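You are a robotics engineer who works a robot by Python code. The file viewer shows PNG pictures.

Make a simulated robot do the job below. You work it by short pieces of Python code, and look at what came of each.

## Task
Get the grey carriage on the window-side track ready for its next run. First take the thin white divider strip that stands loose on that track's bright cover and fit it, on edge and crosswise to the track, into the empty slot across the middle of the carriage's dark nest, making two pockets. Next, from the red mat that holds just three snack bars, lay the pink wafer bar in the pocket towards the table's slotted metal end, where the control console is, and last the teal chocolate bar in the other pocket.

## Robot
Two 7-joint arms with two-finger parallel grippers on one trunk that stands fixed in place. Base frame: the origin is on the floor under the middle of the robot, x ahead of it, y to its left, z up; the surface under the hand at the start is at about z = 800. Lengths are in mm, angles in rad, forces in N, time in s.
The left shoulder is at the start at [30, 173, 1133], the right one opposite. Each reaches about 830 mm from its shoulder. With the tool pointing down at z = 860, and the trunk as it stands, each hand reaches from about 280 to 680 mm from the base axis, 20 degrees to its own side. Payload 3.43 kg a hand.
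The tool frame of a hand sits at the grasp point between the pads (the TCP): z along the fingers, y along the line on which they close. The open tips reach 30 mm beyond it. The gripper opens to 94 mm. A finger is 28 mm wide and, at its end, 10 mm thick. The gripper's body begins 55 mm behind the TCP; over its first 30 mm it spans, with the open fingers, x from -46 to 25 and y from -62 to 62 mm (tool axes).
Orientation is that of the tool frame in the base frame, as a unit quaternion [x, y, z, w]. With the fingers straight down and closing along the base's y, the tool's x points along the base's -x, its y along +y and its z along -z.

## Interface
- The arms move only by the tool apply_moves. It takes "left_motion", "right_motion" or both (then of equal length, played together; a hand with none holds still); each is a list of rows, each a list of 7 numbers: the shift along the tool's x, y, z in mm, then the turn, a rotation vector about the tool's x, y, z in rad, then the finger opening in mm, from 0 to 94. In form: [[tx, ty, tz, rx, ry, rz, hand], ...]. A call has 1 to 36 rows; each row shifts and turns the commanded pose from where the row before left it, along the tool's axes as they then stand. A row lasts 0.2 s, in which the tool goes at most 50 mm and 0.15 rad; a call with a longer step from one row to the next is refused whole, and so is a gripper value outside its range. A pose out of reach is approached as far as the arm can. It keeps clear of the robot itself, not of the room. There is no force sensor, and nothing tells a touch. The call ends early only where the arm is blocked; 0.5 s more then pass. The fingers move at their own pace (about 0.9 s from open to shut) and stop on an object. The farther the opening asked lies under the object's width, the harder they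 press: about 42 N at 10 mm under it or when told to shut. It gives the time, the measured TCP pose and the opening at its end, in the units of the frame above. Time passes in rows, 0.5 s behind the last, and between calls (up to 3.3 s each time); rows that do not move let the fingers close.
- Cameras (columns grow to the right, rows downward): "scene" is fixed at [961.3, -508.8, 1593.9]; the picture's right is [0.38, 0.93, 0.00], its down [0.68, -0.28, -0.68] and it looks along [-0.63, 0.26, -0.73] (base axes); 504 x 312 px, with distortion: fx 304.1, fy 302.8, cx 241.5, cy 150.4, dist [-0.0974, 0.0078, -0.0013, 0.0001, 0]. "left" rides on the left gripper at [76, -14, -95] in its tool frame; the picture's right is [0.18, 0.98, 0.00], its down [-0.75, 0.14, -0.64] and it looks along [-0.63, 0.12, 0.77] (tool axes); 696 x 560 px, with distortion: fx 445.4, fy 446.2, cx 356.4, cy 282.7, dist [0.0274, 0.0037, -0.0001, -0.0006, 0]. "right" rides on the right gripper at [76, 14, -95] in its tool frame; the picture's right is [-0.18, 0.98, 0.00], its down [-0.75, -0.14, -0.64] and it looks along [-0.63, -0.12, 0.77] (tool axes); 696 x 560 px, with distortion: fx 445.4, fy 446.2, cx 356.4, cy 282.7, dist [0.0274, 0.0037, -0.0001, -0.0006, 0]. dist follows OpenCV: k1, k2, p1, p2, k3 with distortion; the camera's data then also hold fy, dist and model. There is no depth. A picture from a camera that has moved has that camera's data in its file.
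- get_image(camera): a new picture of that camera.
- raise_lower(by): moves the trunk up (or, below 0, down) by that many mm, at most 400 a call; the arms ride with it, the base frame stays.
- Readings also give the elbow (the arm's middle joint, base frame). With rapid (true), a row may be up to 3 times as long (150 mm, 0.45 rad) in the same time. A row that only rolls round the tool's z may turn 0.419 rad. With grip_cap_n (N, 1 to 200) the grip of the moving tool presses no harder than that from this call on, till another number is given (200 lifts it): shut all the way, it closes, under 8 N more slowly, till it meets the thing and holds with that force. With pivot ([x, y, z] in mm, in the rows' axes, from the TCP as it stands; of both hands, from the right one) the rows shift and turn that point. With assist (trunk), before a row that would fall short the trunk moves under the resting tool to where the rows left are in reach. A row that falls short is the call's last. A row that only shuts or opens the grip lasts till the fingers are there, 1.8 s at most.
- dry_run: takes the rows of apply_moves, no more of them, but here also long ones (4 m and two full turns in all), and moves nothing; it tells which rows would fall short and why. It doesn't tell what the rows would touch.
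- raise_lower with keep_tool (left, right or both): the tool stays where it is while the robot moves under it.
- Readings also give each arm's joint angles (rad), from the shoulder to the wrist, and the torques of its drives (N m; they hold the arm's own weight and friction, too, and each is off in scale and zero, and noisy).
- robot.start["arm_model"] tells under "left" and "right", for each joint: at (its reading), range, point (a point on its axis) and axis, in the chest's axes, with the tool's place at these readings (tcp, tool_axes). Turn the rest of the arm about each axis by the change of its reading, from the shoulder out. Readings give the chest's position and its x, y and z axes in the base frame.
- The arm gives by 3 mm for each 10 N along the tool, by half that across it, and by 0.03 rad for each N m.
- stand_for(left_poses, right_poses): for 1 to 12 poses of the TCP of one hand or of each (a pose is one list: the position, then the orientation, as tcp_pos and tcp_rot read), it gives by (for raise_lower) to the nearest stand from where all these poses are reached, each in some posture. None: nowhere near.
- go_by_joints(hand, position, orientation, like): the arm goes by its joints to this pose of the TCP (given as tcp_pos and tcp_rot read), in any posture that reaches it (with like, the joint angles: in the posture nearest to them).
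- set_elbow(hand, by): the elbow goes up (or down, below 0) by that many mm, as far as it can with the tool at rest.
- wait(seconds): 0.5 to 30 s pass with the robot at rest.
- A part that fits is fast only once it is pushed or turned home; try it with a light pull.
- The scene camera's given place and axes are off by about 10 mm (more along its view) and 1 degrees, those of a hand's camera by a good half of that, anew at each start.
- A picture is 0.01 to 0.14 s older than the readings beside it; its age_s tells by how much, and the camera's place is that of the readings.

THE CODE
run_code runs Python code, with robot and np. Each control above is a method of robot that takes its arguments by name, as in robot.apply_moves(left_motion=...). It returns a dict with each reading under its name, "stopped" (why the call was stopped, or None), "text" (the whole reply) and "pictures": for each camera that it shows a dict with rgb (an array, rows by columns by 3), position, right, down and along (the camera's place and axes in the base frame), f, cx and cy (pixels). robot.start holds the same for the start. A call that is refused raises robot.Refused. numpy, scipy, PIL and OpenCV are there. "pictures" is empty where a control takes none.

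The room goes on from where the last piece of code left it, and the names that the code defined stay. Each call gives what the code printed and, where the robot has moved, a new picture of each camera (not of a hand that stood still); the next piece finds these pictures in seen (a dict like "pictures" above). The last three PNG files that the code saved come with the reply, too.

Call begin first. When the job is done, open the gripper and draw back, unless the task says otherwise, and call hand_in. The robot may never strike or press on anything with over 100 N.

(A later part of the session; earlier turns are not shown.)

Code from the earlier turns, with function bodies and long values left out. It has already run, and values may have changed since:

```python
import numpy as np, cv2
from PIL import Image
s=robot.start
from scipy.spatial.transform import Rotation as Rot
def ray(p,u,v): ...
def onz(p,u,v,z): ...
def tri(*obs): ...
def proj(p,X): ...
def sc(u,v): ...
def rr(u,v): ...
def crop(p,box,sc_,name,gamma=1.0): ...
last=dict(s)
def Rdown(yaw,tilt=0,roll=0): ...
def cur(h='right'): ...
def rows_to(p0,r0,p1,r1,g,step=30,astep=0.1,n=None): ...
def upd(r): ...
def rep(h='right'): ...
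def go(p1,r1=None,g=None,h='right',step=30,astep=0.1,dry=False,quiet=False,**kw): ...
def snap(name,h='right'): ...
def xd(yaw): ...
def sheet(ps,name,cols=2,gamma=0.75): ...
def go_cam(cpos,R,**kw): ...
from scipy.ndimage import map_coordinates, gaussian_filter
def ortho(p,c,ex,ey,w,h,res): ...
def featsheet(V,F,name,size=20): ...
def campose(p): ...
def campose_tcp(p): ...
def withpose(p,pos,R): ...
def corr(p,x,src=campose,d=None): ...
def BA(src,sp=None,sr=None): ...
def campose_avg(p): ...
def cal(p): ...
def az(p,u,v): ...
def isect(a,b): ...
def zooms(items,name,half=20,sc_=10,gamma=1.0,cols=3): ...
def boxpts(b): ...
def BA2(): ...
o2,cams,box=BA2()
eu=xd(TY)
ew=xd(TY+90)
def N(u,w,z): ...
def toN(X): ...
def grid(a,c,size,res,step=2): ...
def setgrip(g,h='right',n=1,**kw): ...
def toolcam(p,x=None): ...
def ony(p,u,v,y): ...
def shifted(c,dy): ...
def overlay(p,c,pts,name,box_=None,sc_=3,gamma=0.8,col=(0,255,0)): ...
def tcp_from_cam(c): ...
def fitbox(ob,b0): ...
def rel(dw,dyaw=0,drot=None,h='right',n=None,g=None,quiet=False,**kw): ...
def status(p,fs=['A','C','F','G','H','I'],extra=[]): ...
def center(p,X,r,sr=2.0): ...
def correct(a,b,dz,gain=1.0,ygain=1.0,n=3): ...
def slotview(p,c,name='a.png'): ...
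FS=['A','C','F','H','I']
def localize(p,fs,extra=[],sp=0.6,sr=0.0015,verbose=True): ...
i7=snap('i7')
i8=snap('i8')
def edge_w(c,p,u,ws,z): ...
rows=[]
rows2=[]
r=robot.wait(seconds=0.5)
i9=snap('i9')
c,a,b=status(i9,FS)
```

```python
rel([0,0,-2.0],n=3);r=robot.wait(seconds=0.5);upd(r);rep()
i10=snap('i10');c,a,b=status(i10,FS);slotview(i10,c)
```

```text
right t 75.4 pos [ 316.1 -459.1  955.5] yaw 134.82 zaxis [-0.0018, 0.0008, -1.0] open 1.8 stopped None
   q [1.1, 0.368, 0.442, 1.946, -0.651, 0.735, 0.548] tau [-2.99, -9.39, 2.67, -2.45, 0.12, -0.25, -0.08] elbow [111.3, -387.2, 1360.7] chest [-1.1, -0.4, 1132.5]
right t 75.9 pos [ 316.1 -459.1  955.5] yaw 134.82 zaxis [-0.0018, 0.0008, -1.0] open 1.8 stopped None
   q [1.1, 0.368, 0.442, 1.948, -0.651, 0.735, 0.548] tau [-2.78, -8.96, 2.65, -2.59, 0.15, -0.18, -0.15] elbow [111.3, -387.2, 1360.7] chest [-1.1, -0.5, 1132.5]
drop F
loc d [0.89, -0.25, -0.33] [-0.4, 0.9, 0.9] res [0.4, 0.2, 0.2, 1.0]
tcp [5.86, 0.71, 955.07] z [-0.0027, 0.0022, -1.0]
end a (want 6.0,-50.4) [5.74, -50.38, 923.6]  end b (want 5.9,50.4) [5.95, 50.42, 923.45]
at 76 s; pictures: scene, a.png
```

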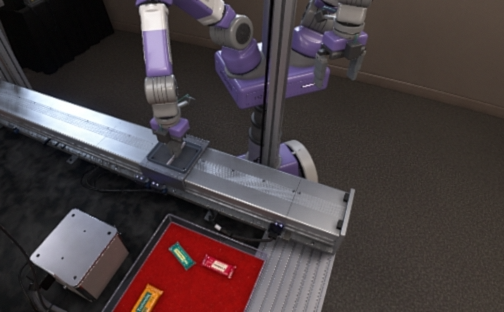

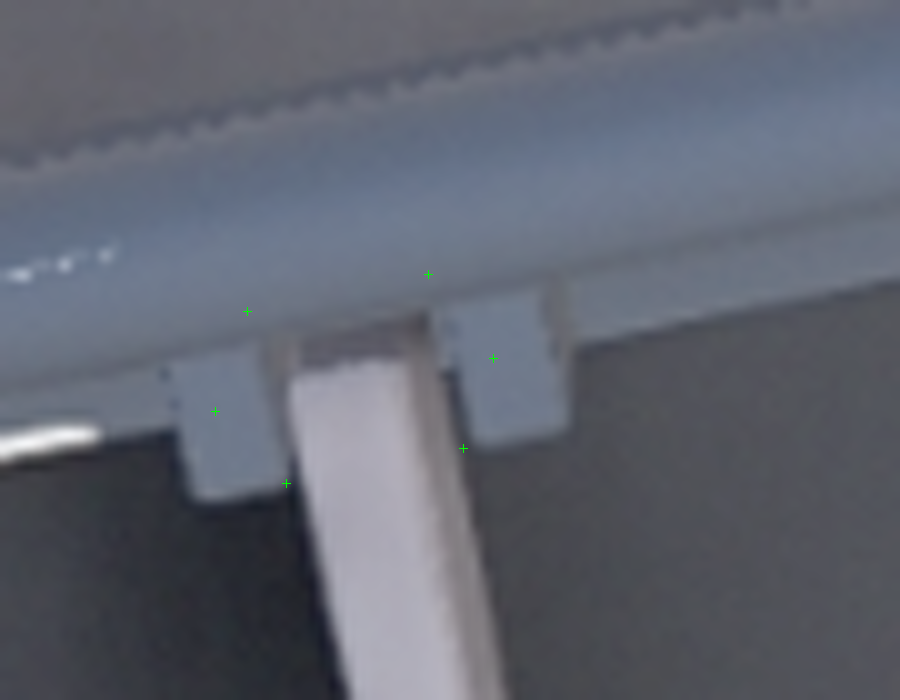

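```python
rel([0,0,3.2],n=2)
setgrip(16);r=robot.wait(seconds=0.5);upd(r)
rel([0,0,30],n=4)
setgrip(94)
P=N(0,25,1010);go(P,Rdown(135));r=robot.wait(seconds=0.5);upd(r);k1=snap('k1')
P=N(6,0,1010)+25*xd(215);go(P,Rdown(215),astep=0.14);r=robot.wait(seconds=0.5);upd(r);k2=snap('k2')
crop(k1,(100,0,600,330),2.6,'a.png',0.7)
crop(k2,(130,0,630,330),2.6,'b.png',0.7)
```

```text
right t 76.6 pos [ 316.  -459.   955.5] yaw 134.82 zaxis [-0.0011, 0.0026, -1.0] open 1.8 stopped None
   q [1.101, 0.363, 0.442, 1.951, -0.648, 0.733, 0.546] tau [-2.62, -11.52, 3.18, -3.07, 0.21, 0.2, -0.14] elbow [108.8, -389.9, 1363.2] chest [-0.5, 0.8, 1133.2]
opening 15.7 None
right t 79.2 pos [ 317.6 -457.9  982.8] yaw 134.82 zaxis [0.0008, 0.0018, -1.0] open 15.7 stopped None
   q [1.108, 0.302, 0.464, 1.944, -0.585, 0.787, 0.501] tau [-4.11, -13.17, 3.58, -5.0, 0.18, 0.17, -0.19] elbow [100.3, -374.6, 1377.0] chest [-0.5, 0.7, 1133.2]
opening 93.3 None
right t 81.5 pos [ 294.6 -448.4 1009.5] yaw 134.82 zaxis [0.0008, 0.0018, -1.0] open 93.3 stopped None
   q [1.148, 0.182, 0.48, 2.019, -0.499, 0.798, 0.426] tau [-3.49, -10.98, 3.18, -5.17, 0.08, 0.19, -0.12] elbow [83.1, -347.9, 1401.5] chest [-0.4, 0.6, 1133.2]
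right t 84.5 pos [ 298.1 -474.4 1009.7] yaw -144.36 zaxis [0.0, 0.0, -1.0] open 93.3 stopped None
   q [1.326, 0.246, 0.654, 1.932, -0.562, 0.855, -0.983] tau [-3.92, -11.71, 3.26, -5.14, -0.03, 0.16, -0.09] elbow [76.5, -371.2, 1388.3] chest [-0.5, 0.8, 1133.6]
at 85 s; pictures: scene, right, a.png, b.png
```

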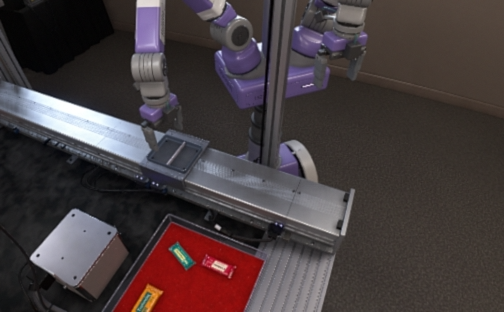

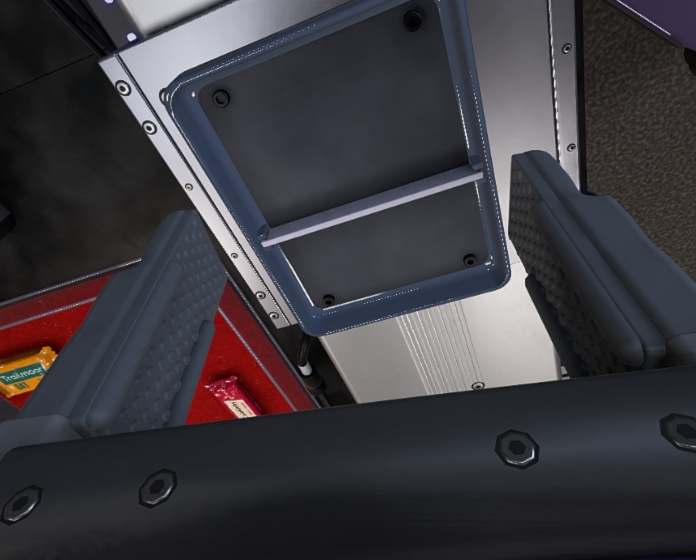

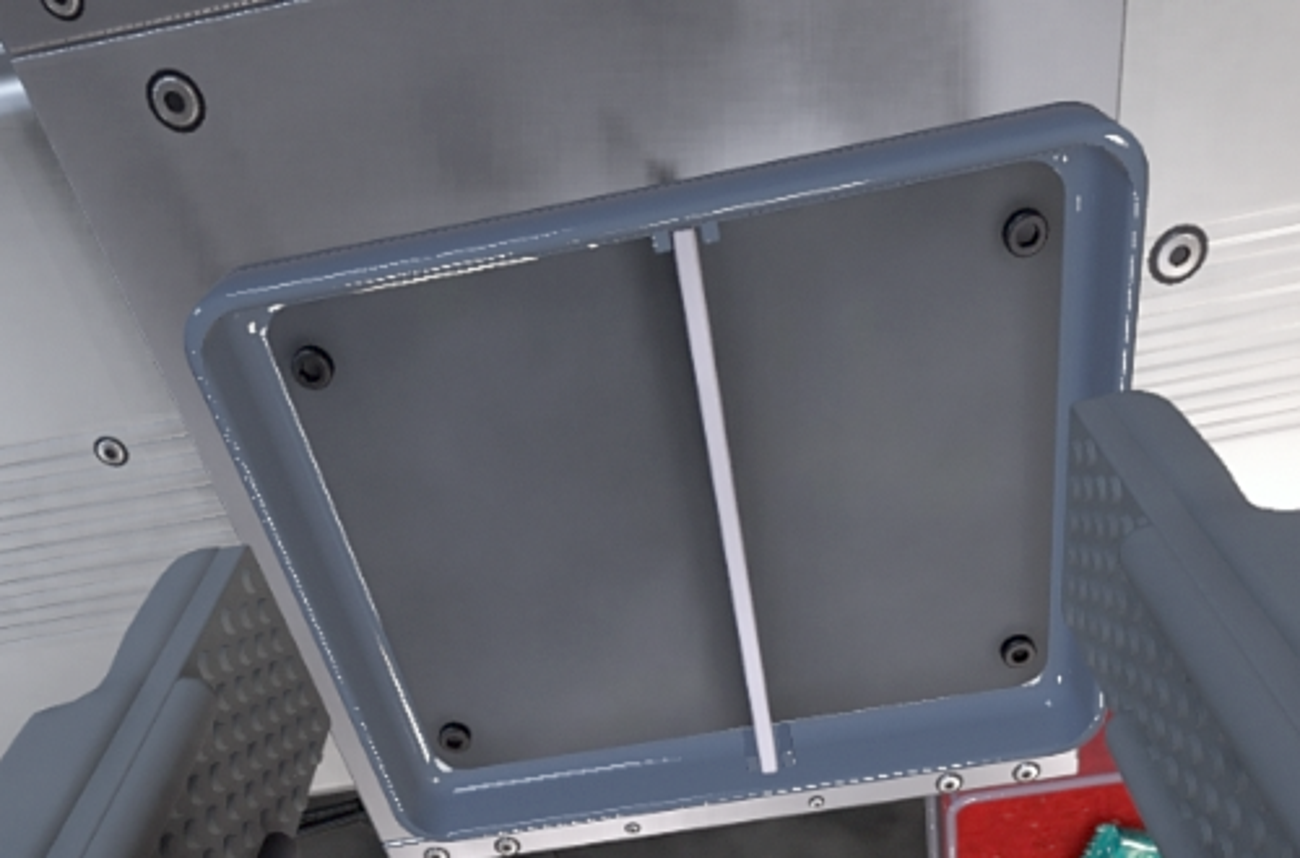

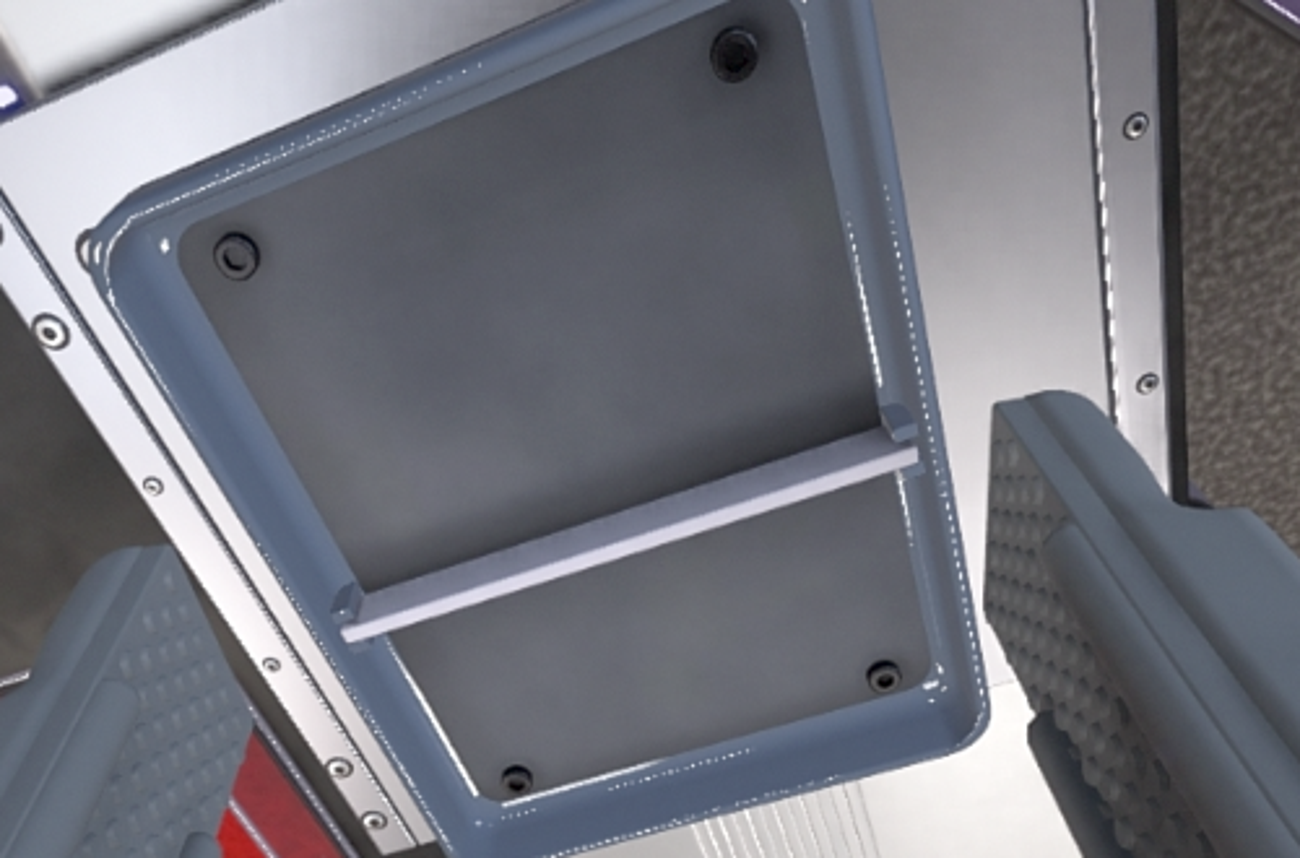

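```python
go([360,-490,1150],Rdown(170),astep=0.14)
go([420,-500,1230],Rdown(170,-25),astep=0.14);o1=snap('o1')
go([400,-520,1230],Rdown(120,-25),astep=0.14);o2=snap('o2')
go([380,-520,1230],Rdown(70,-20),astep=0.14);o3=snap('o3')
sheet([o1,o2,o3],'a.png',gamma=0.65)
```

```text
right t 86.6 pos [ 359.5 -489.1 1150.5] yaw 169.67 zaxis [-0.0024, -0.0038, -1.0] open 93.3 stopped None
   q [1.073, 0.227, 0.6, 1.471, -0.45, 1.328, -0.241] tau [-4.23, -12.5, 3.48, -5.96, -0.02, 0.13, -0.18] elbow [96.3, -355.1, 1397.2] chest [-0.5, 0.7, 1133.6]
right t 87.9 pos [ 420.3 -499.2 1230.5] yaw 170.36 zaxis [0.4172, -0.0704, -0.9061] open 93.3 stopped None
   q [1.126, 0.12, 0.632, 1.405, -0.22, 1.058, -0.375] tau [-3.66, -12.69, 3.34, -6.47, 0.33, -0.38, -0.08] elbow [78.1, -329.2, 1414.1] chest [-0.5, 0.7, 1133.6]
right t 89.6 pos [ 402.  -520.2 1231.2] yaw 119.70 zaxis [0.2116, -0.3667, -0.9059] open 93.3 stopped None
   q [0.929, 0.115, 0.539, 1.445, -0.674, 1.129, 0.754] tau [-4.47, -11.68, 3.23, -6.25, -0.28, -0.16, -0.16] elbow [83.6, -324.5, 1417.1] chest [-0.4, 0.7, 1133.6]
right t 91.3 pos [ 378.7 -521.1 1228.4] yaw 70.30 zaxis [-0.1184, -0.3146, -0.9418] open 93.3 stopped None
   q [0.817, 0.286, 0.552, 1.213, -0.827, 1.587, 1.592] tau [-4.88, -13.34, 3.5, -5.89, -0.33, 0.12, -0.12] elbow [124.0, -348.8, 1389.3] chest [-0.4, 0.7, 1132.8]
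at 91 s; pictures: scene, right, a.png
```

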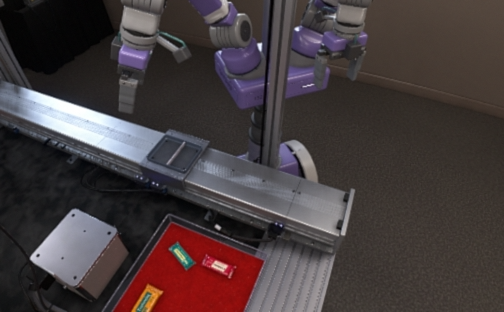

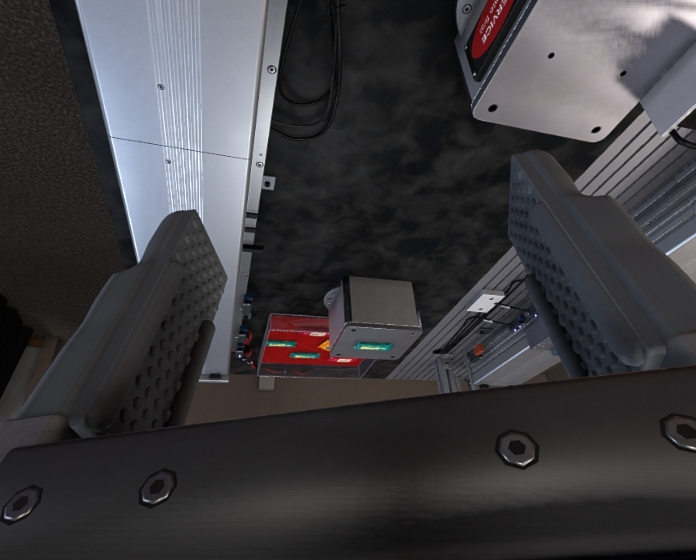

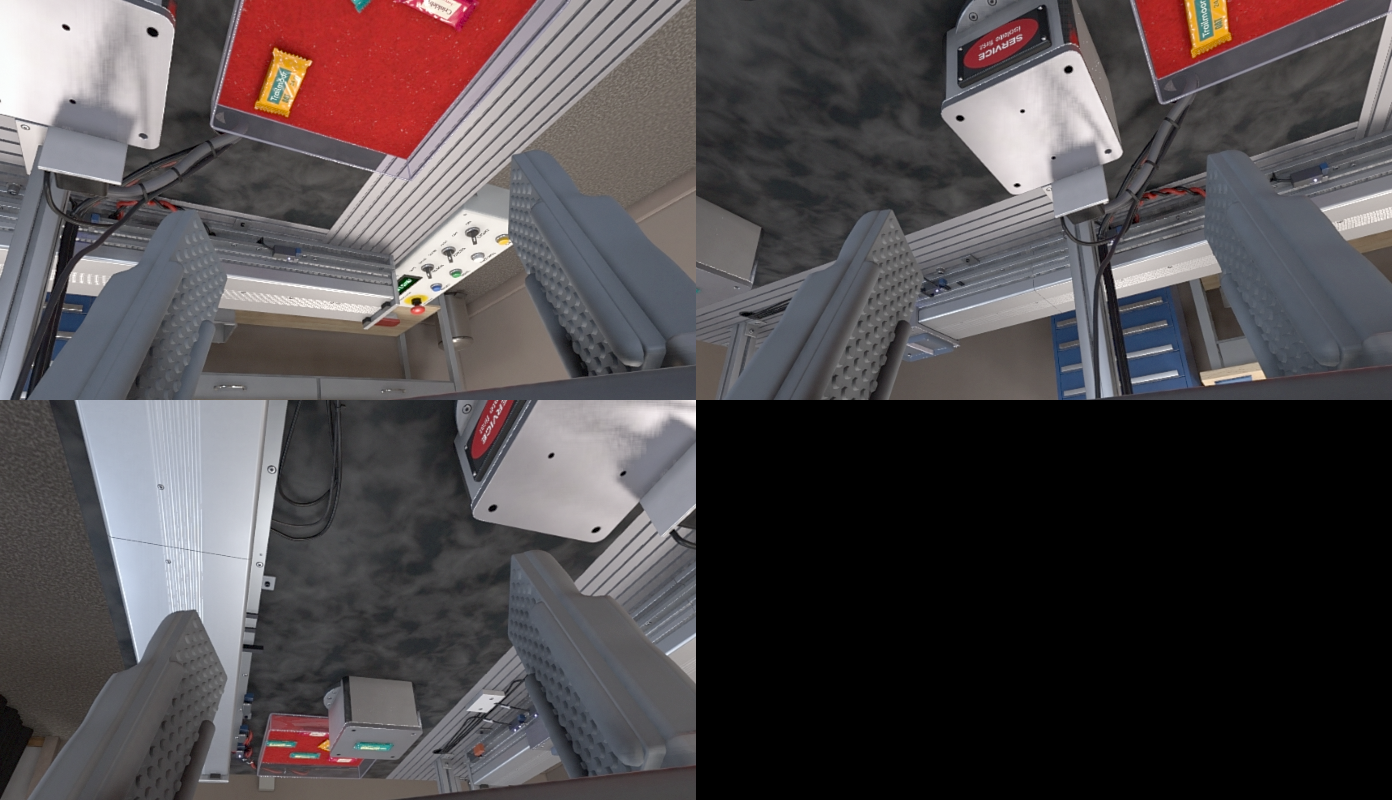

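```python
go([450,-480,1120],Rdown(150),astep=0.14)
go([530,-450,1000],Rdown(150,-12),astep=0.14);r=robot.wait(seconds=0.5);upd(r);m1=snap('m1')
AM=s['arm_model']['right'];q0=np.array(AM['at']);PT=np.array(AM['point']);AX=np.array(AM['axis']);AX/=np.linalg.norm(AX,axis=1)[:,None];RG=np.array(AM['range'])
T0=np.array(AM['tcp']);A0=Rot.from_matrix(np.array(AM['tool_axes']).T)
def fk(q,chest=np.array([0.3,0.3,1133.5]),pts=False):
    R=Rot.identity();t=np.zeros(3);out=[]
    for i in range(7):
        out.append(R.apply(PT[i])+t+chest)
        Ri=Rot.from_rotvec(AX[i]*(q[i]-q0[i]))
        t=t+R.apply(PT[i]-Ri.apply(PT[i]));R=R*Ri
    if pts:return np.array(out)
    return R.apply(T0)+t+chest,R*A0
print(fk(last['right_joint angles'])[0],last['right_tcp_pos'])
for e in [0.035,0.2,0.4,0.6,0.8]:
    q=q0.copy();q[3]=e;P=fk(q,pts=True);print(e,np.linalg.norm(P[5]-P[1]))
```

```text
right t 94.0 pos [ 451.1 -479.9 1117.6] yaw 150.09 zaxis [0.0023, -0.0068, -1.0] open 93.3 stopped None
   q [0.925, 0.548, 0.749, 1.19, -0.71, 1.45, 0.305] tau [-5.75, -15.89, 4.57, -4.92, 0.1, 0.05, -0.08] elbow [162.6, -392.5, 1333.1] chest [-0.6, 0.7, 1133.6]
right t 95.4 pos [ 530.4 -447.  1001.8] yaw 149.68 zaxis [0.1766, -0.1014, -0.979] open 93.3 stopped None
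   q [0.831, 0.744, 0.688, 1.316, -0.958, 1.047, 0.576] tau [-6.31, -16.69, 5.25, -4.45, -0.02, -0.16, -0.12] elbow [209.3, -398.1, 1283.4] chest [-0.4, 0.5, 1132.9]
[ 530.9 -447.6 1003.1] [530.2, -447.1, 1002.2]
0.035 621.22897840452
0.2 624.0739873707262
0.4 621.8402803945896
0.6 613.4031949531912
0.8 598.8474463049808
at 96 s; pictures: scene, right
```

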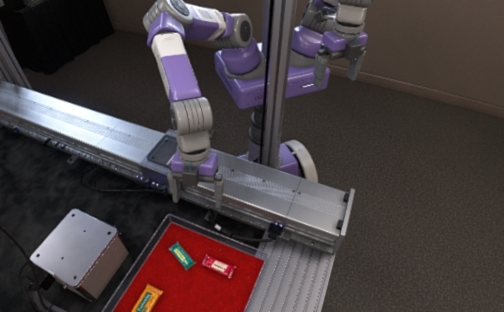

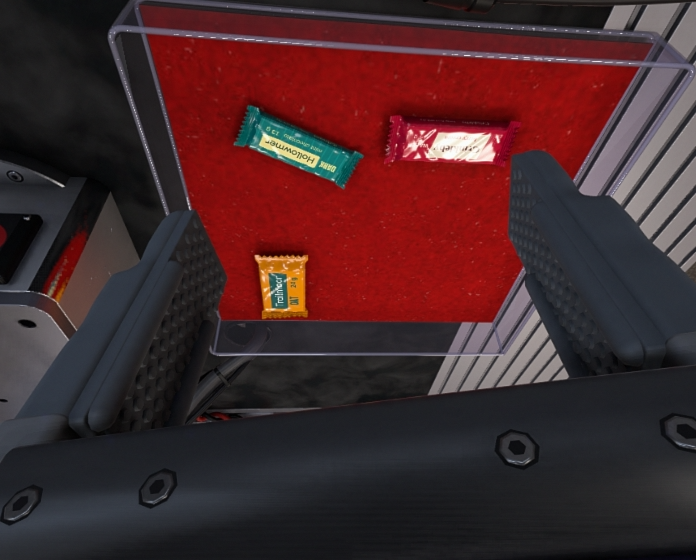

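```python
go([560,-440,990],Rdown(200,-12),astep=0.14);r=robot.wait(seconds=0.5);upd(r);m2=snap('m2')
go([550,-450,990],Rdown(100,-8),astep=0.14);r=robot.wait(seconds=0.5);upd(r);m3=snap('m3')
sheet([m1,m2,m3],'a.png',gamma=0.8)
```

```text
right t 97.6 pos [ 560.3 -444.7  990. ] yaw -159.85 zaxis [0.197, 0.0734, -0.9776] open 93.3 stopped None
   q [0.874, 0.932, 0.881, 1.072, -0.944, 1.185, -0.429] tau [-7.69, -17.32, 5.33, -3.58, 0.16, -0.16, -0.06] elbow [226.2, -413.5, 1230.6] chest [0.3, 0.3, 1132.1]
right t 101.3 pos [ 548.9 -448.2  989.9] yaw 100.32 zaxis [0.0283, -0.1405, -0.9897] open 93.3 stopped None
   q [0.635, 0.867, 0.503, 1.054, -0.901, 1.223, 1.36] tau [-7.75, -17.44, 4.18, -4.71, -0.02, -0.01, -0.05] elbow [251.5, -372.0, 1261.7] chest [0.8, 0.9, 1134.7]
at 102 s; pictures: scene, right, a.png
```

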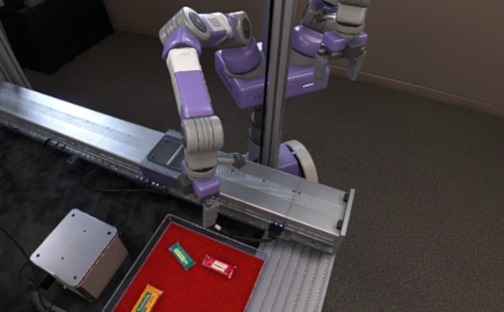

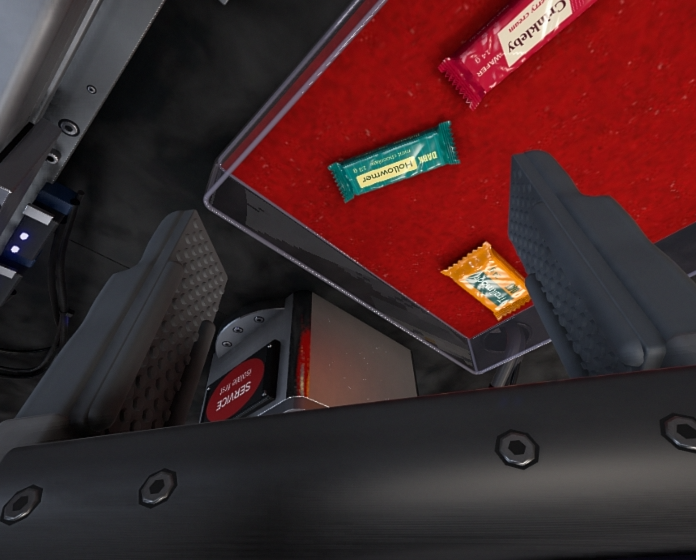

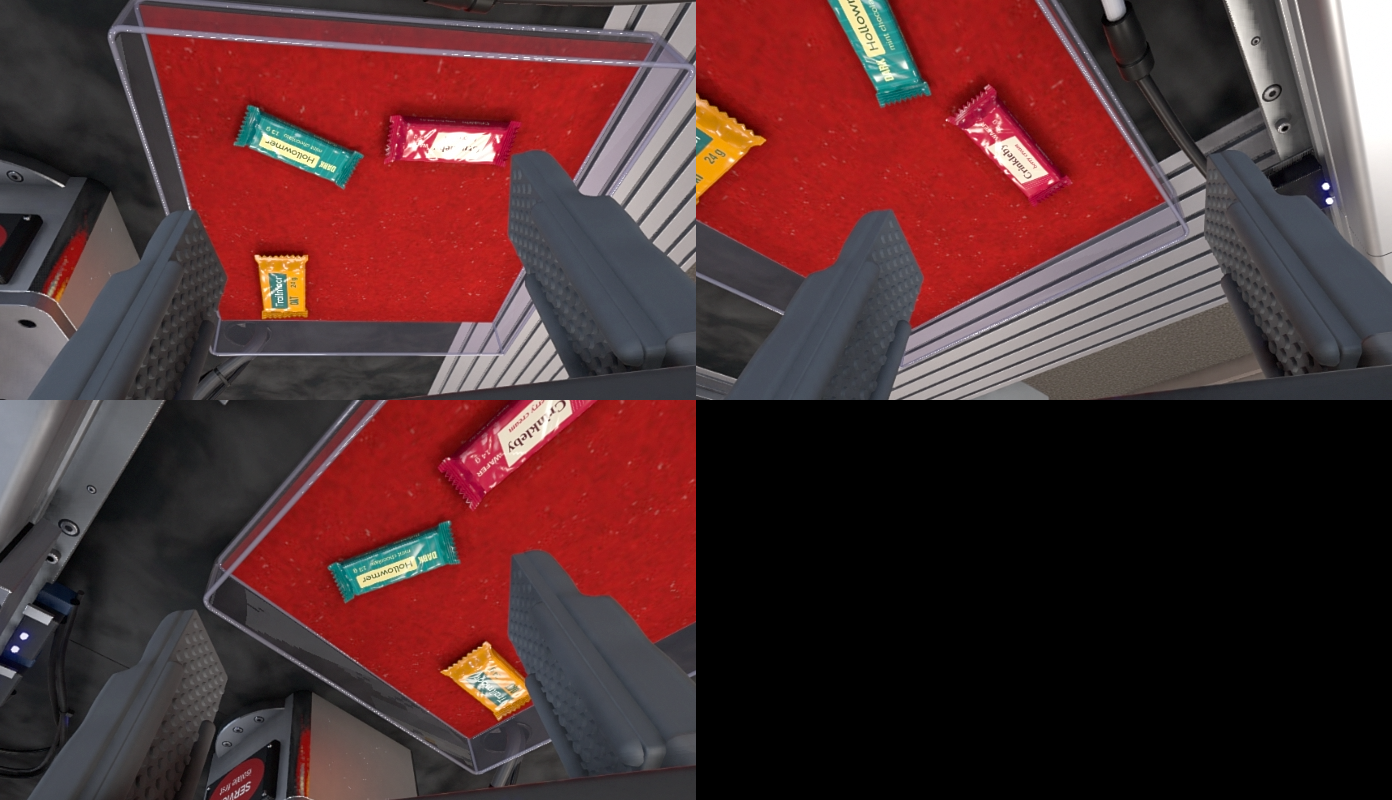

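```python
c1,c2,c3=cal(m1),cal(m2),cal(m3)
pk={'p1':tri((c1,390,115),(c2,295,85),(c3,439,66)),'p2':tri((c1,385,164),(c2,251,123),(c3,473,110)),'p3':tri((c1,521,122),(c2,375,181)),'p4':tri((c1,506,166),(c2,338,205)),
't1':tri((c1,248,105),(c3,328,166)),'t2':tri((c1,234,143),(c3,346,203)),'t3':tri((c1,363,154),(c2,234,95),(c3,450,121)),'t4':tri((c1,344,188),(c2,184,106),(c3,460,163)),
'rimA':tri((c1,111,32),(c3,205,200)),'rimB':tri((c1,694,70),(c2,490,233)),'rimC':tri((c1,213,353),(c3,476,372)),'matA':tri((c1,141,7),(c3,229,174)),'matC':tri((c1,222,320),(c3,471,338))}
for k,v in pk.items():print(k,v, toN(v[0]))
# dense height from feature matches
sift=cv2.SIFT_create(contrastThreshold=0.01)
def kp(p):
    g=cv2.resize(cv2.cvtColor(p['rgb'],cv2.COLOR_RGB2GRAY),None,fx=2,fy=2,interpolation=cv2.INTER_CUBIC);return sift.detectAndCompute(g,None)
ims=[]
for c in (c1,c2,c3):
    ims.append(ortho(c,[615,-490,815],np.array([1,0,0]),np.array([0,-1,0]),190,190,190/460))
Image.fromarray(np.hstack(ims)).save('a.png')
crop(m1,(220,90,540,200),4.3,'b.png',0.8)
```

```text
p1 (array([ 601.3, -464.2,  813.9]), [1.3, 0.8, 0.8]) [ 203.3 -204.   813.9]
p2 (array([ 624.9, -487.7,  820. ]), [1.0, 1.2, 0.4]) [ 203.4 -237.3  820. ]
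p3 (array([ 667.2, -402.1,  808. ]), [0.1, 0.1]) [ 293.8 -206.6  808. ]
p4 (array([ 692.8, -425.4,  808.9]), [0.2, 0.2]) [ 295.5 -241.2  808.9]
t1 (array([ 536.6, -528.7,  811.1]), [0.5, 0.5]) [ 111.9 -203.8  811.1]
t2 (array([ 547.8, -557.2,  812.6]), [1.6, 1.6]) [  99.7 -232.   812.6]
t3 (array([ 614.3, -498.4,  810.5]), [1.7, 1.1, 0.8]) [ 188.3 -237.3  810.5]
t4 (array([ 625.3, -526.9,  813. ]), [1.3, 0.5, 0.8]) [ 175.9 -265.3  813. ]
rimA (array([ 460.9, -531. ,  843.8]), [0.1, 0.1]) [  56.8 -151.9  843.8]
rimB (array([ 678.5, -315.9,  838.6]), [0.1, 0.1]) [ 362.8 -153.7  838.6]
rimC (array([ 672.6, -742.4,  845.2]), [0.3, 0.3]) [  57.  -451.1  845.2]
matA (array([ 467.1, -534.6,  804.4]), [3.7, 3.7]) [  58.6 -158.8  804.4]
matC (array([ 676.8, -743. ,  803.8]), [0.8, 0.8]) [  59.5 -454.5  803.8]
at 102 s; pictures: a.png, b.png
```

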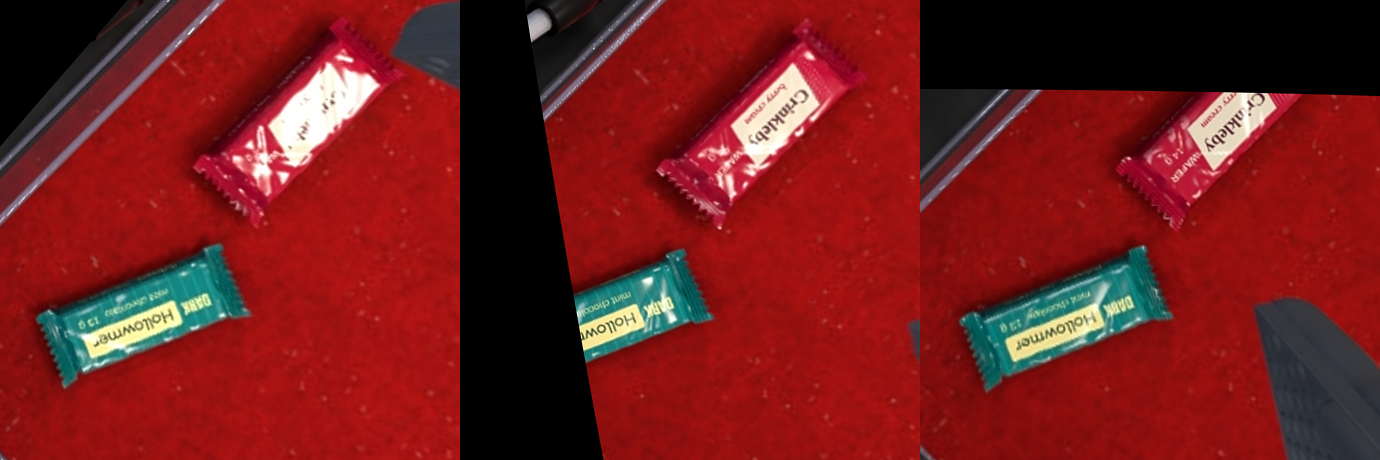

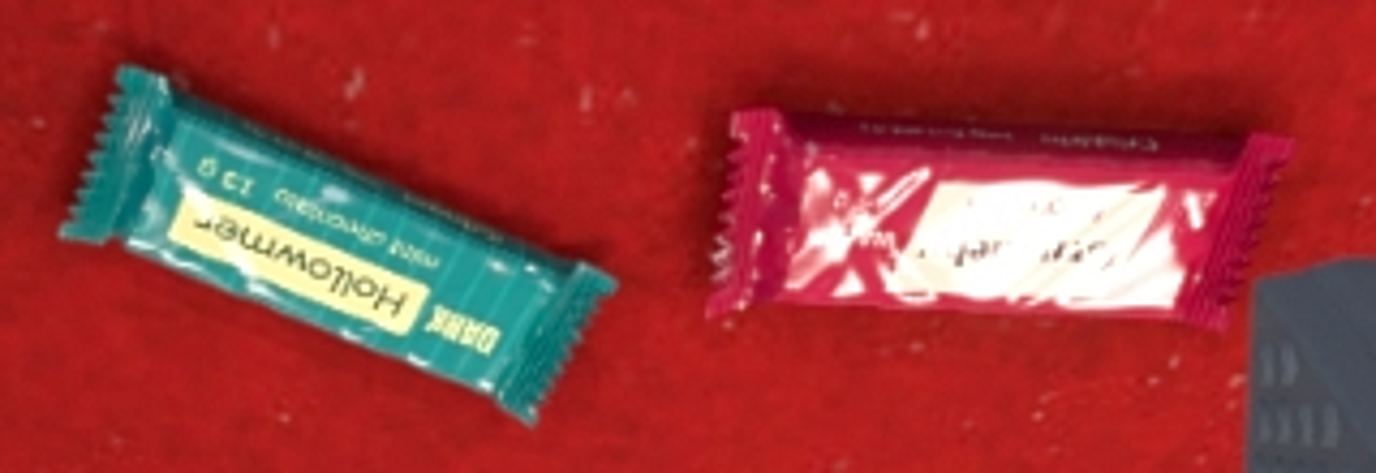

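```python
def sweep(cs,ctr,size,zs,yaw=0,res=0.4):
    out=[]
    for z in zs:
        o=[ortho(c,[ctr[0],ctr[1],z],xd(yaw),-xd(yaw+90),size[0],size[1],res)[...,1].astype(float)+0 for c in cs]
        o=[gaussian_filter(a,0.8)-gaussian_filter(a,5) for a in o]
        # allow a small shift across the baseline
        sc2=[np.corrcoef(o[i].ravel(),o[j].ravel())[0,1] for i in range(len(o)) for j in range(i)]
        out.append(sc2)
    out=np.array(out);return [(float(zs[k]),round(float(out[k,i]),2)) for i,k in enumerate(out.argmax(0))]
zs=np.arange(796,830,0.5)
print('teal top',sweep([c1,c3],(582,-530),(50,18),zs,21))
print('pink top',sweep([c2,c3],(638,-455),(30,20),zs,44))
print('mat',sweep([c1,c2,c3],(660,-510),(50,40),zs),sweep([c1,c2,c3],(590,-470),(24,24),zs),sweep([c1,c3],(540,-505),(24,20),zs))
def Rg(yaw,pitch,roll):
    return Rdown(yaw)*Rot.from_rotvec([np.radians(roll),0,0])*Rot.from_rotvec([0,np.radians(pitch),0])
def gpose(ctr,R,opening,zlow,zb):
    # TCP so that the lowest tip corner is at zlow and the pad centre line meets the bar's centre at height zb
    M=R.as_matrix();cs=np.array([[sx*14,sy*(opening/2+t),29] for sx in(-1,1) for sy in(-1,1) for t in (0,8)])
    z=zlow-(cs@M.T)[:,2].min()
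    t=(zb-z)/M[2,2]
    return np.array([ctr[0]-M[0,2]*t,ctr[1]-M[1,2]*t,z])
for nm,ctr,yaw,opts in [('pink',(643,-447),44,[(20,-7),(20,-9),(15,-10),(25,-6)]),('teal',(579,-529),21,[(17,0),(15,-3),(20,0)])]:
    for pit,ro in opts:
        R=Rg(yaw,pit,ro);P=gpose(ctr,R,42,807,814);W=P-205*R.as_matrix()[:,2]
        r=robot.stand_for(right_poses=[[*map(float,P),*map(float,R.as_quat())]])
        print(nm,pit,ro,P,'wrist',W,'horiz',round(np.hypot(W[0]-30.3,W[1]+173.1),1),r['text'][:200])
```

```text
teal top [(800.0, 0.15)]
pink top [(819.0, 0.63)]
mat [(804.0, 0.33), (804.0, 0.09), (806.5, 0.55)] [(802.0, 0.5), (807.5, 0.51), (807.0, 0.83)] [(829.5, 0.52)]
pink 20 -7 [ 633.1 -451.7  842.3] wrist [ 566.4 -483.5 1033.5] horiz 619.5 by: None
pink 20 -9 [ 632.1 -451.1  843.2] wrist [ 560.7 -478.2 1033.4] horiz 611.9 by: None
pink 15 -10 [ 633.7 -448.8  843.2] wrist [ 571.7 -460.9 1038.2] horiz 613.1 by: None
pink 25 -6 [ 631.5 -454.   842.1] wrist [ 555.7 -500.2 1026.8] horiz 618.9 by: None
teal 17 0 [ 571.9 -531.7  838.8] wrist [ 516.  -553.2 1034.9] horiz 616.7 by: None
teal 15 -3 [ 572.  -530.2  840.1] wrist [ 518.7 -539.6 1037.9] horiz 610.6 by: None
teal 20 0 [ 570.5 -532.3  839. ] wrist [ 505.  -557.4 1031.7] horiz 610.8 by: None
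at 102 s; pictures: scene
```

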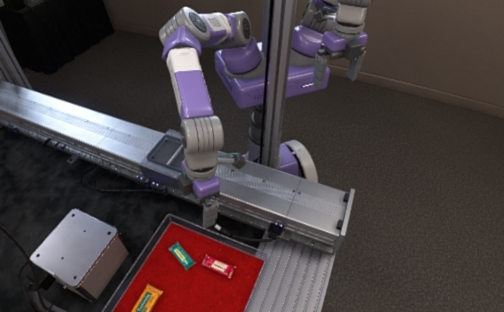

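```python
for nm,ctr,yaw,opts in [('pink',(643,-447),44,[(20,-12),(20,-15),(25,-12),(30,-10),(20,-20),(30,-20)]),('pink',(643,-447),224,[(-20,9),(-20,12),(-20,15),(-30,10)]),('teal',(579,-529),21,[(25,0),(30,0),(25,-5),(35,0)]),('teal',(579,-529),201,[(-20,0),(-25,0),(-30,0)])]:
    for pit,ro in opts:
        R=Rg(yaw,pit,ro);P=gpose(ctr,R,42,807,814);W=P-205*R.as_matrix()[:,2]
        r=robot.stand_for(right_poses=[[*map(float,P),*map(float,R.as_quat())]])
        print(nm,yaw,pit,ro,P,'horiz',round(np.hypot(W[0]-30.3,W[1]+173.1),1),r['text'][:200])
for yaw,pit,ro in [(44,20,-9),(224,-20,9)]:
    R=Rg(yaw,pit,ro);P=gpose((643,-447),R,42,807,814)
    p0,r0=cur();rows=rows_to(p0,r0,P,R,42,n=1)
    print(robot.dry_run(right_motion=rows)['text'])
```

```text
pink 44 20 -12 [ 630.4 -450.2  844.4] horiz 600.4 by: None
pink 44 20 -15 [ 628.6 -449.2  845.5] horiz 589.0 by: -100.0
pink 44 25 -12 [ 628.  -452.4  844.5] horiz 596.5 by: None
pink 44 30 -10 [ 626.9 -455.3  843.7] horiz 600.9 by: None
pink 44 20 -20 [ 625.4 -447.2  847. ] horiz 569.9 by: -100.0
pink 44 30 -20 [ 620.  -452.5  847.1] horiz 564.5 by: -100.0
pink 224 -20 9 [ 632.1 -451.1  843.2] horiz 611.9 by: None
pink 224 -20 12 [ 630.4 -450.2  844.4] horiz 600.4 by: None
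pink 224 -20 15 [ 628.6 -449.2  845.5] horiz 589.0 by: -100.0
pink 224 -30 10 [ 626.9 -455.3  843.7] horiz 600.9 by: None
teal 21 25 0 [ 568.  -533.2  839.2] horiz 601.4 by: None
teal 21 30 0 [ 565.5 -534.2  839.1] horiz 592.8 by: None
teal 21 25 -5 [ 566.1 -531.4  841.6] horiz 584.6 by: -100.0
teal 21 35 0 [ 562.8 -535.2  838.8] horiz 584.9 by: -100.0
teal 201 -20 0 [ 570.5 -532.3  839. ] horiz 610.8 by: None
teal 201 -25 0 [ 568.  -533.2  839.2] horiz 601.4 by: None
teal 201 -30 0 [ 565.5 -534.2  839.1] horiz 592.8 by: None
every row is in reach
every row is in reach
at 102 s; pictures: scene
```

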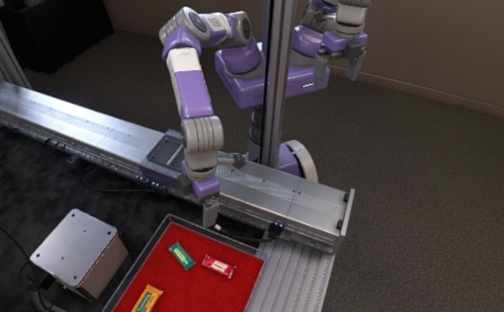

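```python
r=robot.raise_lower(by=-90,keep_tool='right');upd(r);rep();rep('left')
Rp=Rg(44,20,-9);Pp=gpose((643,-447),Rp,44,807,814)
go(Pp+[-15,8,110],Rp,g=50,dry=True)
```

```text
right t 103.7 pos [ 548.6 -449.5  989.7] yaw 100.16 zaxis [0.0281, -0.1405, -0.9897] open 93.3 stopped None
   q [0.574, 0.785, 0.534, 0.913, -0.853, 1.424, 1.278] tau [-7.33, -16.54, 3.96, -5.03, -0.1, -0.05, -0.1] elbow [250.1, -357.7, 1194.7] chest [0.2, 0.4, 1044.7]
left t 103.7 pos [ 428.9  -33.8 1086.6] yaw 180.00 zaxis [0.002, 0.0, -1.0] open 94.2 stopped None
   q [-0.579, 0.559, 0.047, 1.445, -0.314, 1.358, 0.723] tau [-3.86, -11.54, 1.38, -5.66, -0.29, -0.08, 0.14] elbow [195.4, 155.1, 1319.3] chest [0.2, 0.4, 1044.7]
every row is in reach
at 104 s; pictures: scene, left
```

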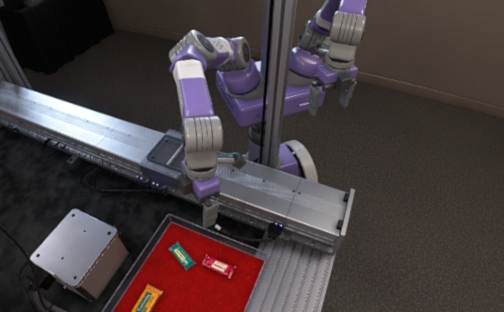

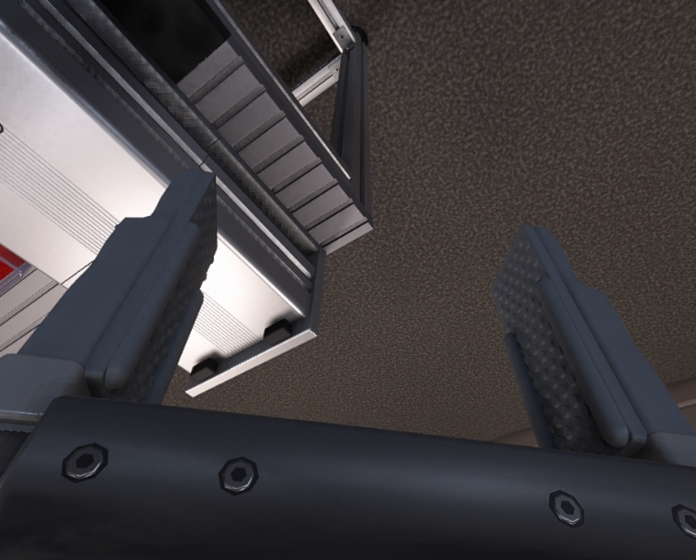

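```python
go(Pp+[-15,8,110],Rp,g=60,step=25)
r=robot.wait(seconds=0.5);upd(r);m4=snap('m4')
```

```text
right t 106.4 pos [ 615.6 -440.6  953.6] yaw 47.00 zaxis [0.3428, 0.1328, -0.93] open 59.9 stopped None
   q [0.634, 0.923, 0.539, 0.75, -0.524, 1.152, 2.035] tau [-8.74, -18.37, 3.96, -5.67, 0.43, -0.16, -0.1] elbow [261.4, -369.6, 1152.6] chest [0.5, 0.5, 1044.6]
at 107 s; pictures: scene, right
```

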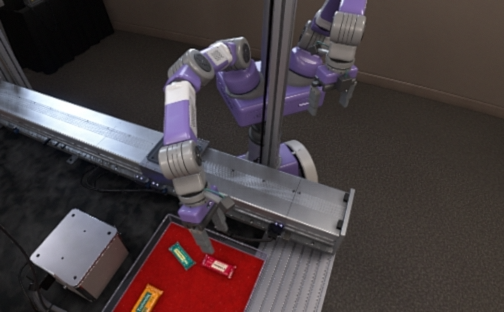

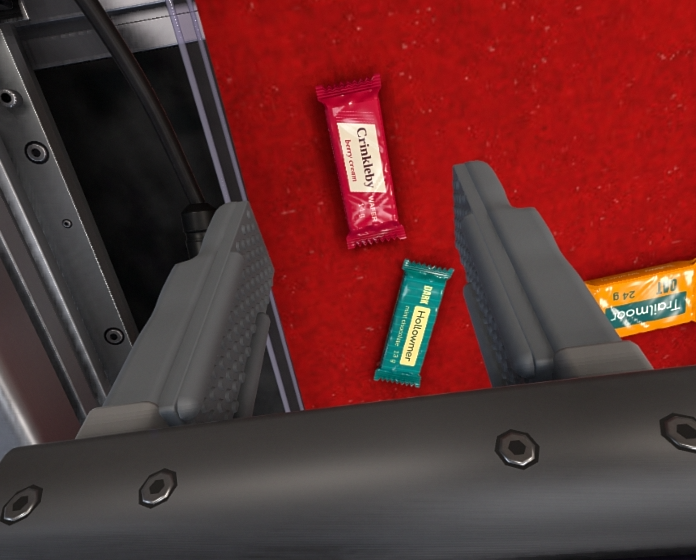

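```python
go(Pp+[-4,2,55],Rp,step=15)
r=robot.wait(seconds=0.5);upd(r);m5=snap('m5')
c4,c5=cal(m4),cal(m5)
cs=[c1,c2,c3,c4,c5]
def ncc_tri(cs,X,ref,size=(24,24),yaw=0,ch=1,res=0.3,sr=8,hp=4):
    def prep(a):
        a=a[...,ch].astype(np.float32);return gaussian_filter(a,1)-gaussian_filter(a,hp/res)
    T=prep(ortho(cs[ref],X,xd(yaw),-xd(yaw+90),size[0],size[1],res));ob=[(cs[ref],*proj(cs[ref],X)[0])];sco=[]
    for i,c in enumerate(cs):
        if i==ref:continue
        I=prep(ortho(c,X,xd(yaw),-xd(yaw+90),size[0]+2*sr,size[1]+2*sr,res))
        m=cv2.matchTemplate(I,T,cv2.TM_CCOEFF_NORMED);j=np.unravel_index(m.argmax(),m.shape);sco.append(round(float(m.max()),2))
        if m.max()>0.55:
            Y=np.array(X)+xd(yaw)*(j[1]-(m.shape[1]-1)/2)*res-xd(yaw+90)*(j[0]-(m.shape[0]-1)/2)*res
            ob.append((c,*proj(c,Y)[0]))
    return (tri(*ob) if len(ob)>1 else None),sco
print('pink top',ncc_tri(cs,[648,-444,819],3,(40,20),44))
print('teal top',ncc_tri(cs,[582,-530,816],3,(50,20),21))
for X in [(660,-500,806),(610,-430,806),(680,-470,806),(625,-400,806),(700,-440,806),(590,-485,806)]:print('mat',ncc_tri(cs,X,3,(24,24)))
ims=[grid(ortho(c,[645,-445,812],xd(44),-xd(134),120,120,120/460),(0,0),120,120/460,10) for c in (c2,c4,c5)]
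Image.fromarray(np.hstack(ims)).save('a.png')
```

```text
right t 108.2 pos [ 628.9 -449.5  897.8] yaw 47.24 zaxis [0.3494, 0.1318, -0.9277] open 59.9 stopped None
   q [0.644, 1.059, 0.567, 0.654, -0.578, 1.11, 1.997] tau [-8.0, -18.98, 3.98, -4.61, 0.37, -0.3, -0.08] elbow [278.0, -371.9, 1111.5] chest [-0.1, 0.2, 1043.3]
pink top ((array([ 649. , -444. ,  821.4]), [1.1, 0.6, 1.3, 0.8, 0.3]), [0.68, 0.82, 0.77, 0.93])
teal top ((array([ 583.1, -529.9,  816.8]), [1.0, 0.7, 1.1, 0.8, 0.5]), [0.92, 0.67, 0.89, 0.69])
mat ((array([ 701.9, -666.4,  316. ]), [0.8, 0.8]), [0.28, 0.3, 0.3, 0.83])
mat ((array([ 611.3, -430.1,  809.1]), [1.0, 0.9, 1.2, 1.1]), [0.87, 0.95, 0.57, 0.43])
mat ((array([ 680.5, -469.4,  809.3]), [1.0, 0.7, 1.3, 1.1, 0.4]), [0.92, 0.93, 0.95, 0.63])
mat (None, [0.14, 0.47, 0.0, 0.45])
mat ((array([ 699.9, -440. ,  809.5]), [0.8, 0.8, 1.4, 0.3]), [0.8, 0.96, 0.5, 0.98])
mat ((array([ 591.6, -484.4,  808.7]), [1.1, 0.9, 1.2, 0.8, 0.3]), [0.94, 0.95, 0.95, 0.95])
at 109 s; pictures: scene, right, a.png
```

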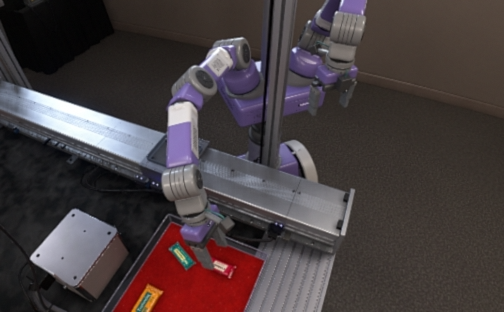

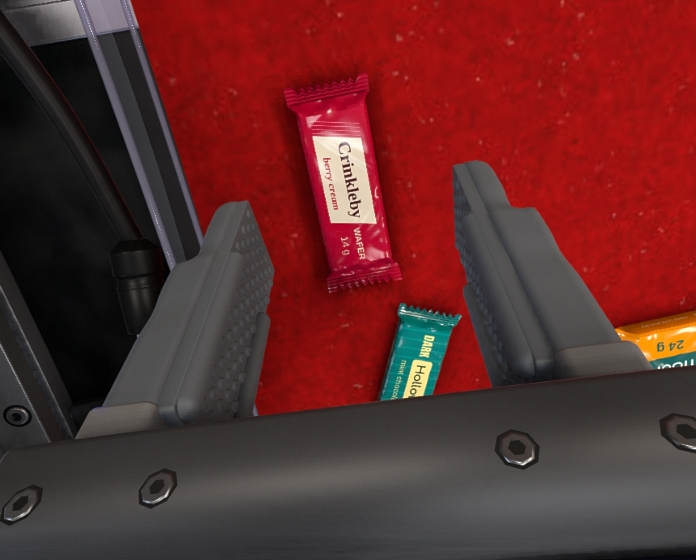

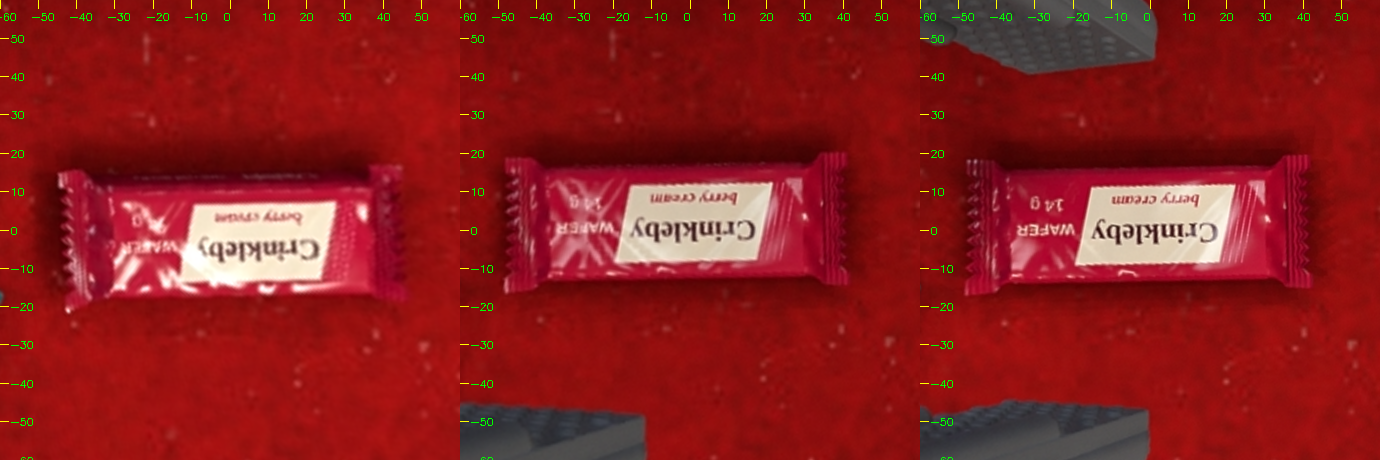

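```python
ims=[grid(ortho(c,[642.5,-446,815],xd(45),-xd(135),110,110,110/460),(0,0),110,110/460,10) for c in (c2,c4,c5)]
ims2=[grid(ortho(c,[581,-528,813],xd(21),-xd(111),110,110,110/460),(0,0),110,110/460,10) for c in (c1,c3,c4)]
Image.fromarray(np.vstack([np.hstack(ims),np.hstack(ims2)])).save('a.png')
from scipy.optimize import brentq
SH=np.array([30.3,-173.1,1044])
def wd(ctr,yaw,pit,ro,op=38):
    R=Rg(yaw,pit,ro);P=gpose(ctr,R,op,810,814);return np.linalg.norm(P-205*R.as_matrix()[:,2]-SH)
for yo in (0,5,10,15,20):
    out=[]
    for pit in (12,16,20,24):
        ctr=np.array([642.5,-446,0])-12*xd(45)
        out.append(round(brentq(lambda r:wd(ctr,45-yo,pit,-r)-618,-30,30),1))
    print('pink yaw off',yo,'roll needed for pitch 12,16,20,24',out)
for yo in (0,5,10):
    ctr=np.array([581,-528,0])-10*xd(21)
    print('teal',yo,[round(brentq(lambda r:wd(ctr,21-yo,pit,-r)-618,-30,30),1) for pit in (8,12,16,20)])
```

```text
pink yaw off 0 roll needed for pitch 12,16,20,24 [8.5, 7.5, 6.5, 5.8]
pink yaw off 5 roll needed for pitch 12,16,20,24 [7.7, 6.2, 4.9, 3.7]
pink yaw off 10 roll needed for pitch 12,16,20,24 [6.9, 5.0, 3.3, 1.6]
pink yaw off 15 roll needed for pitch 12,16,20,24 [6.2, 3.8, 1.6, -0.5]
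pink yaw off 20 roll needed for pitch 12,16,20,24 [5.5, 2.6, -0.1, -2.9]
teal 0 [3.9, 1.3, -1.2, -3.5]
teal 5 [3.4, 0.3, -2.7, -5.7]
teal 10 [2.9, -0.8, -4.5, -8.0]
at 109 s; pictures: a.png
```

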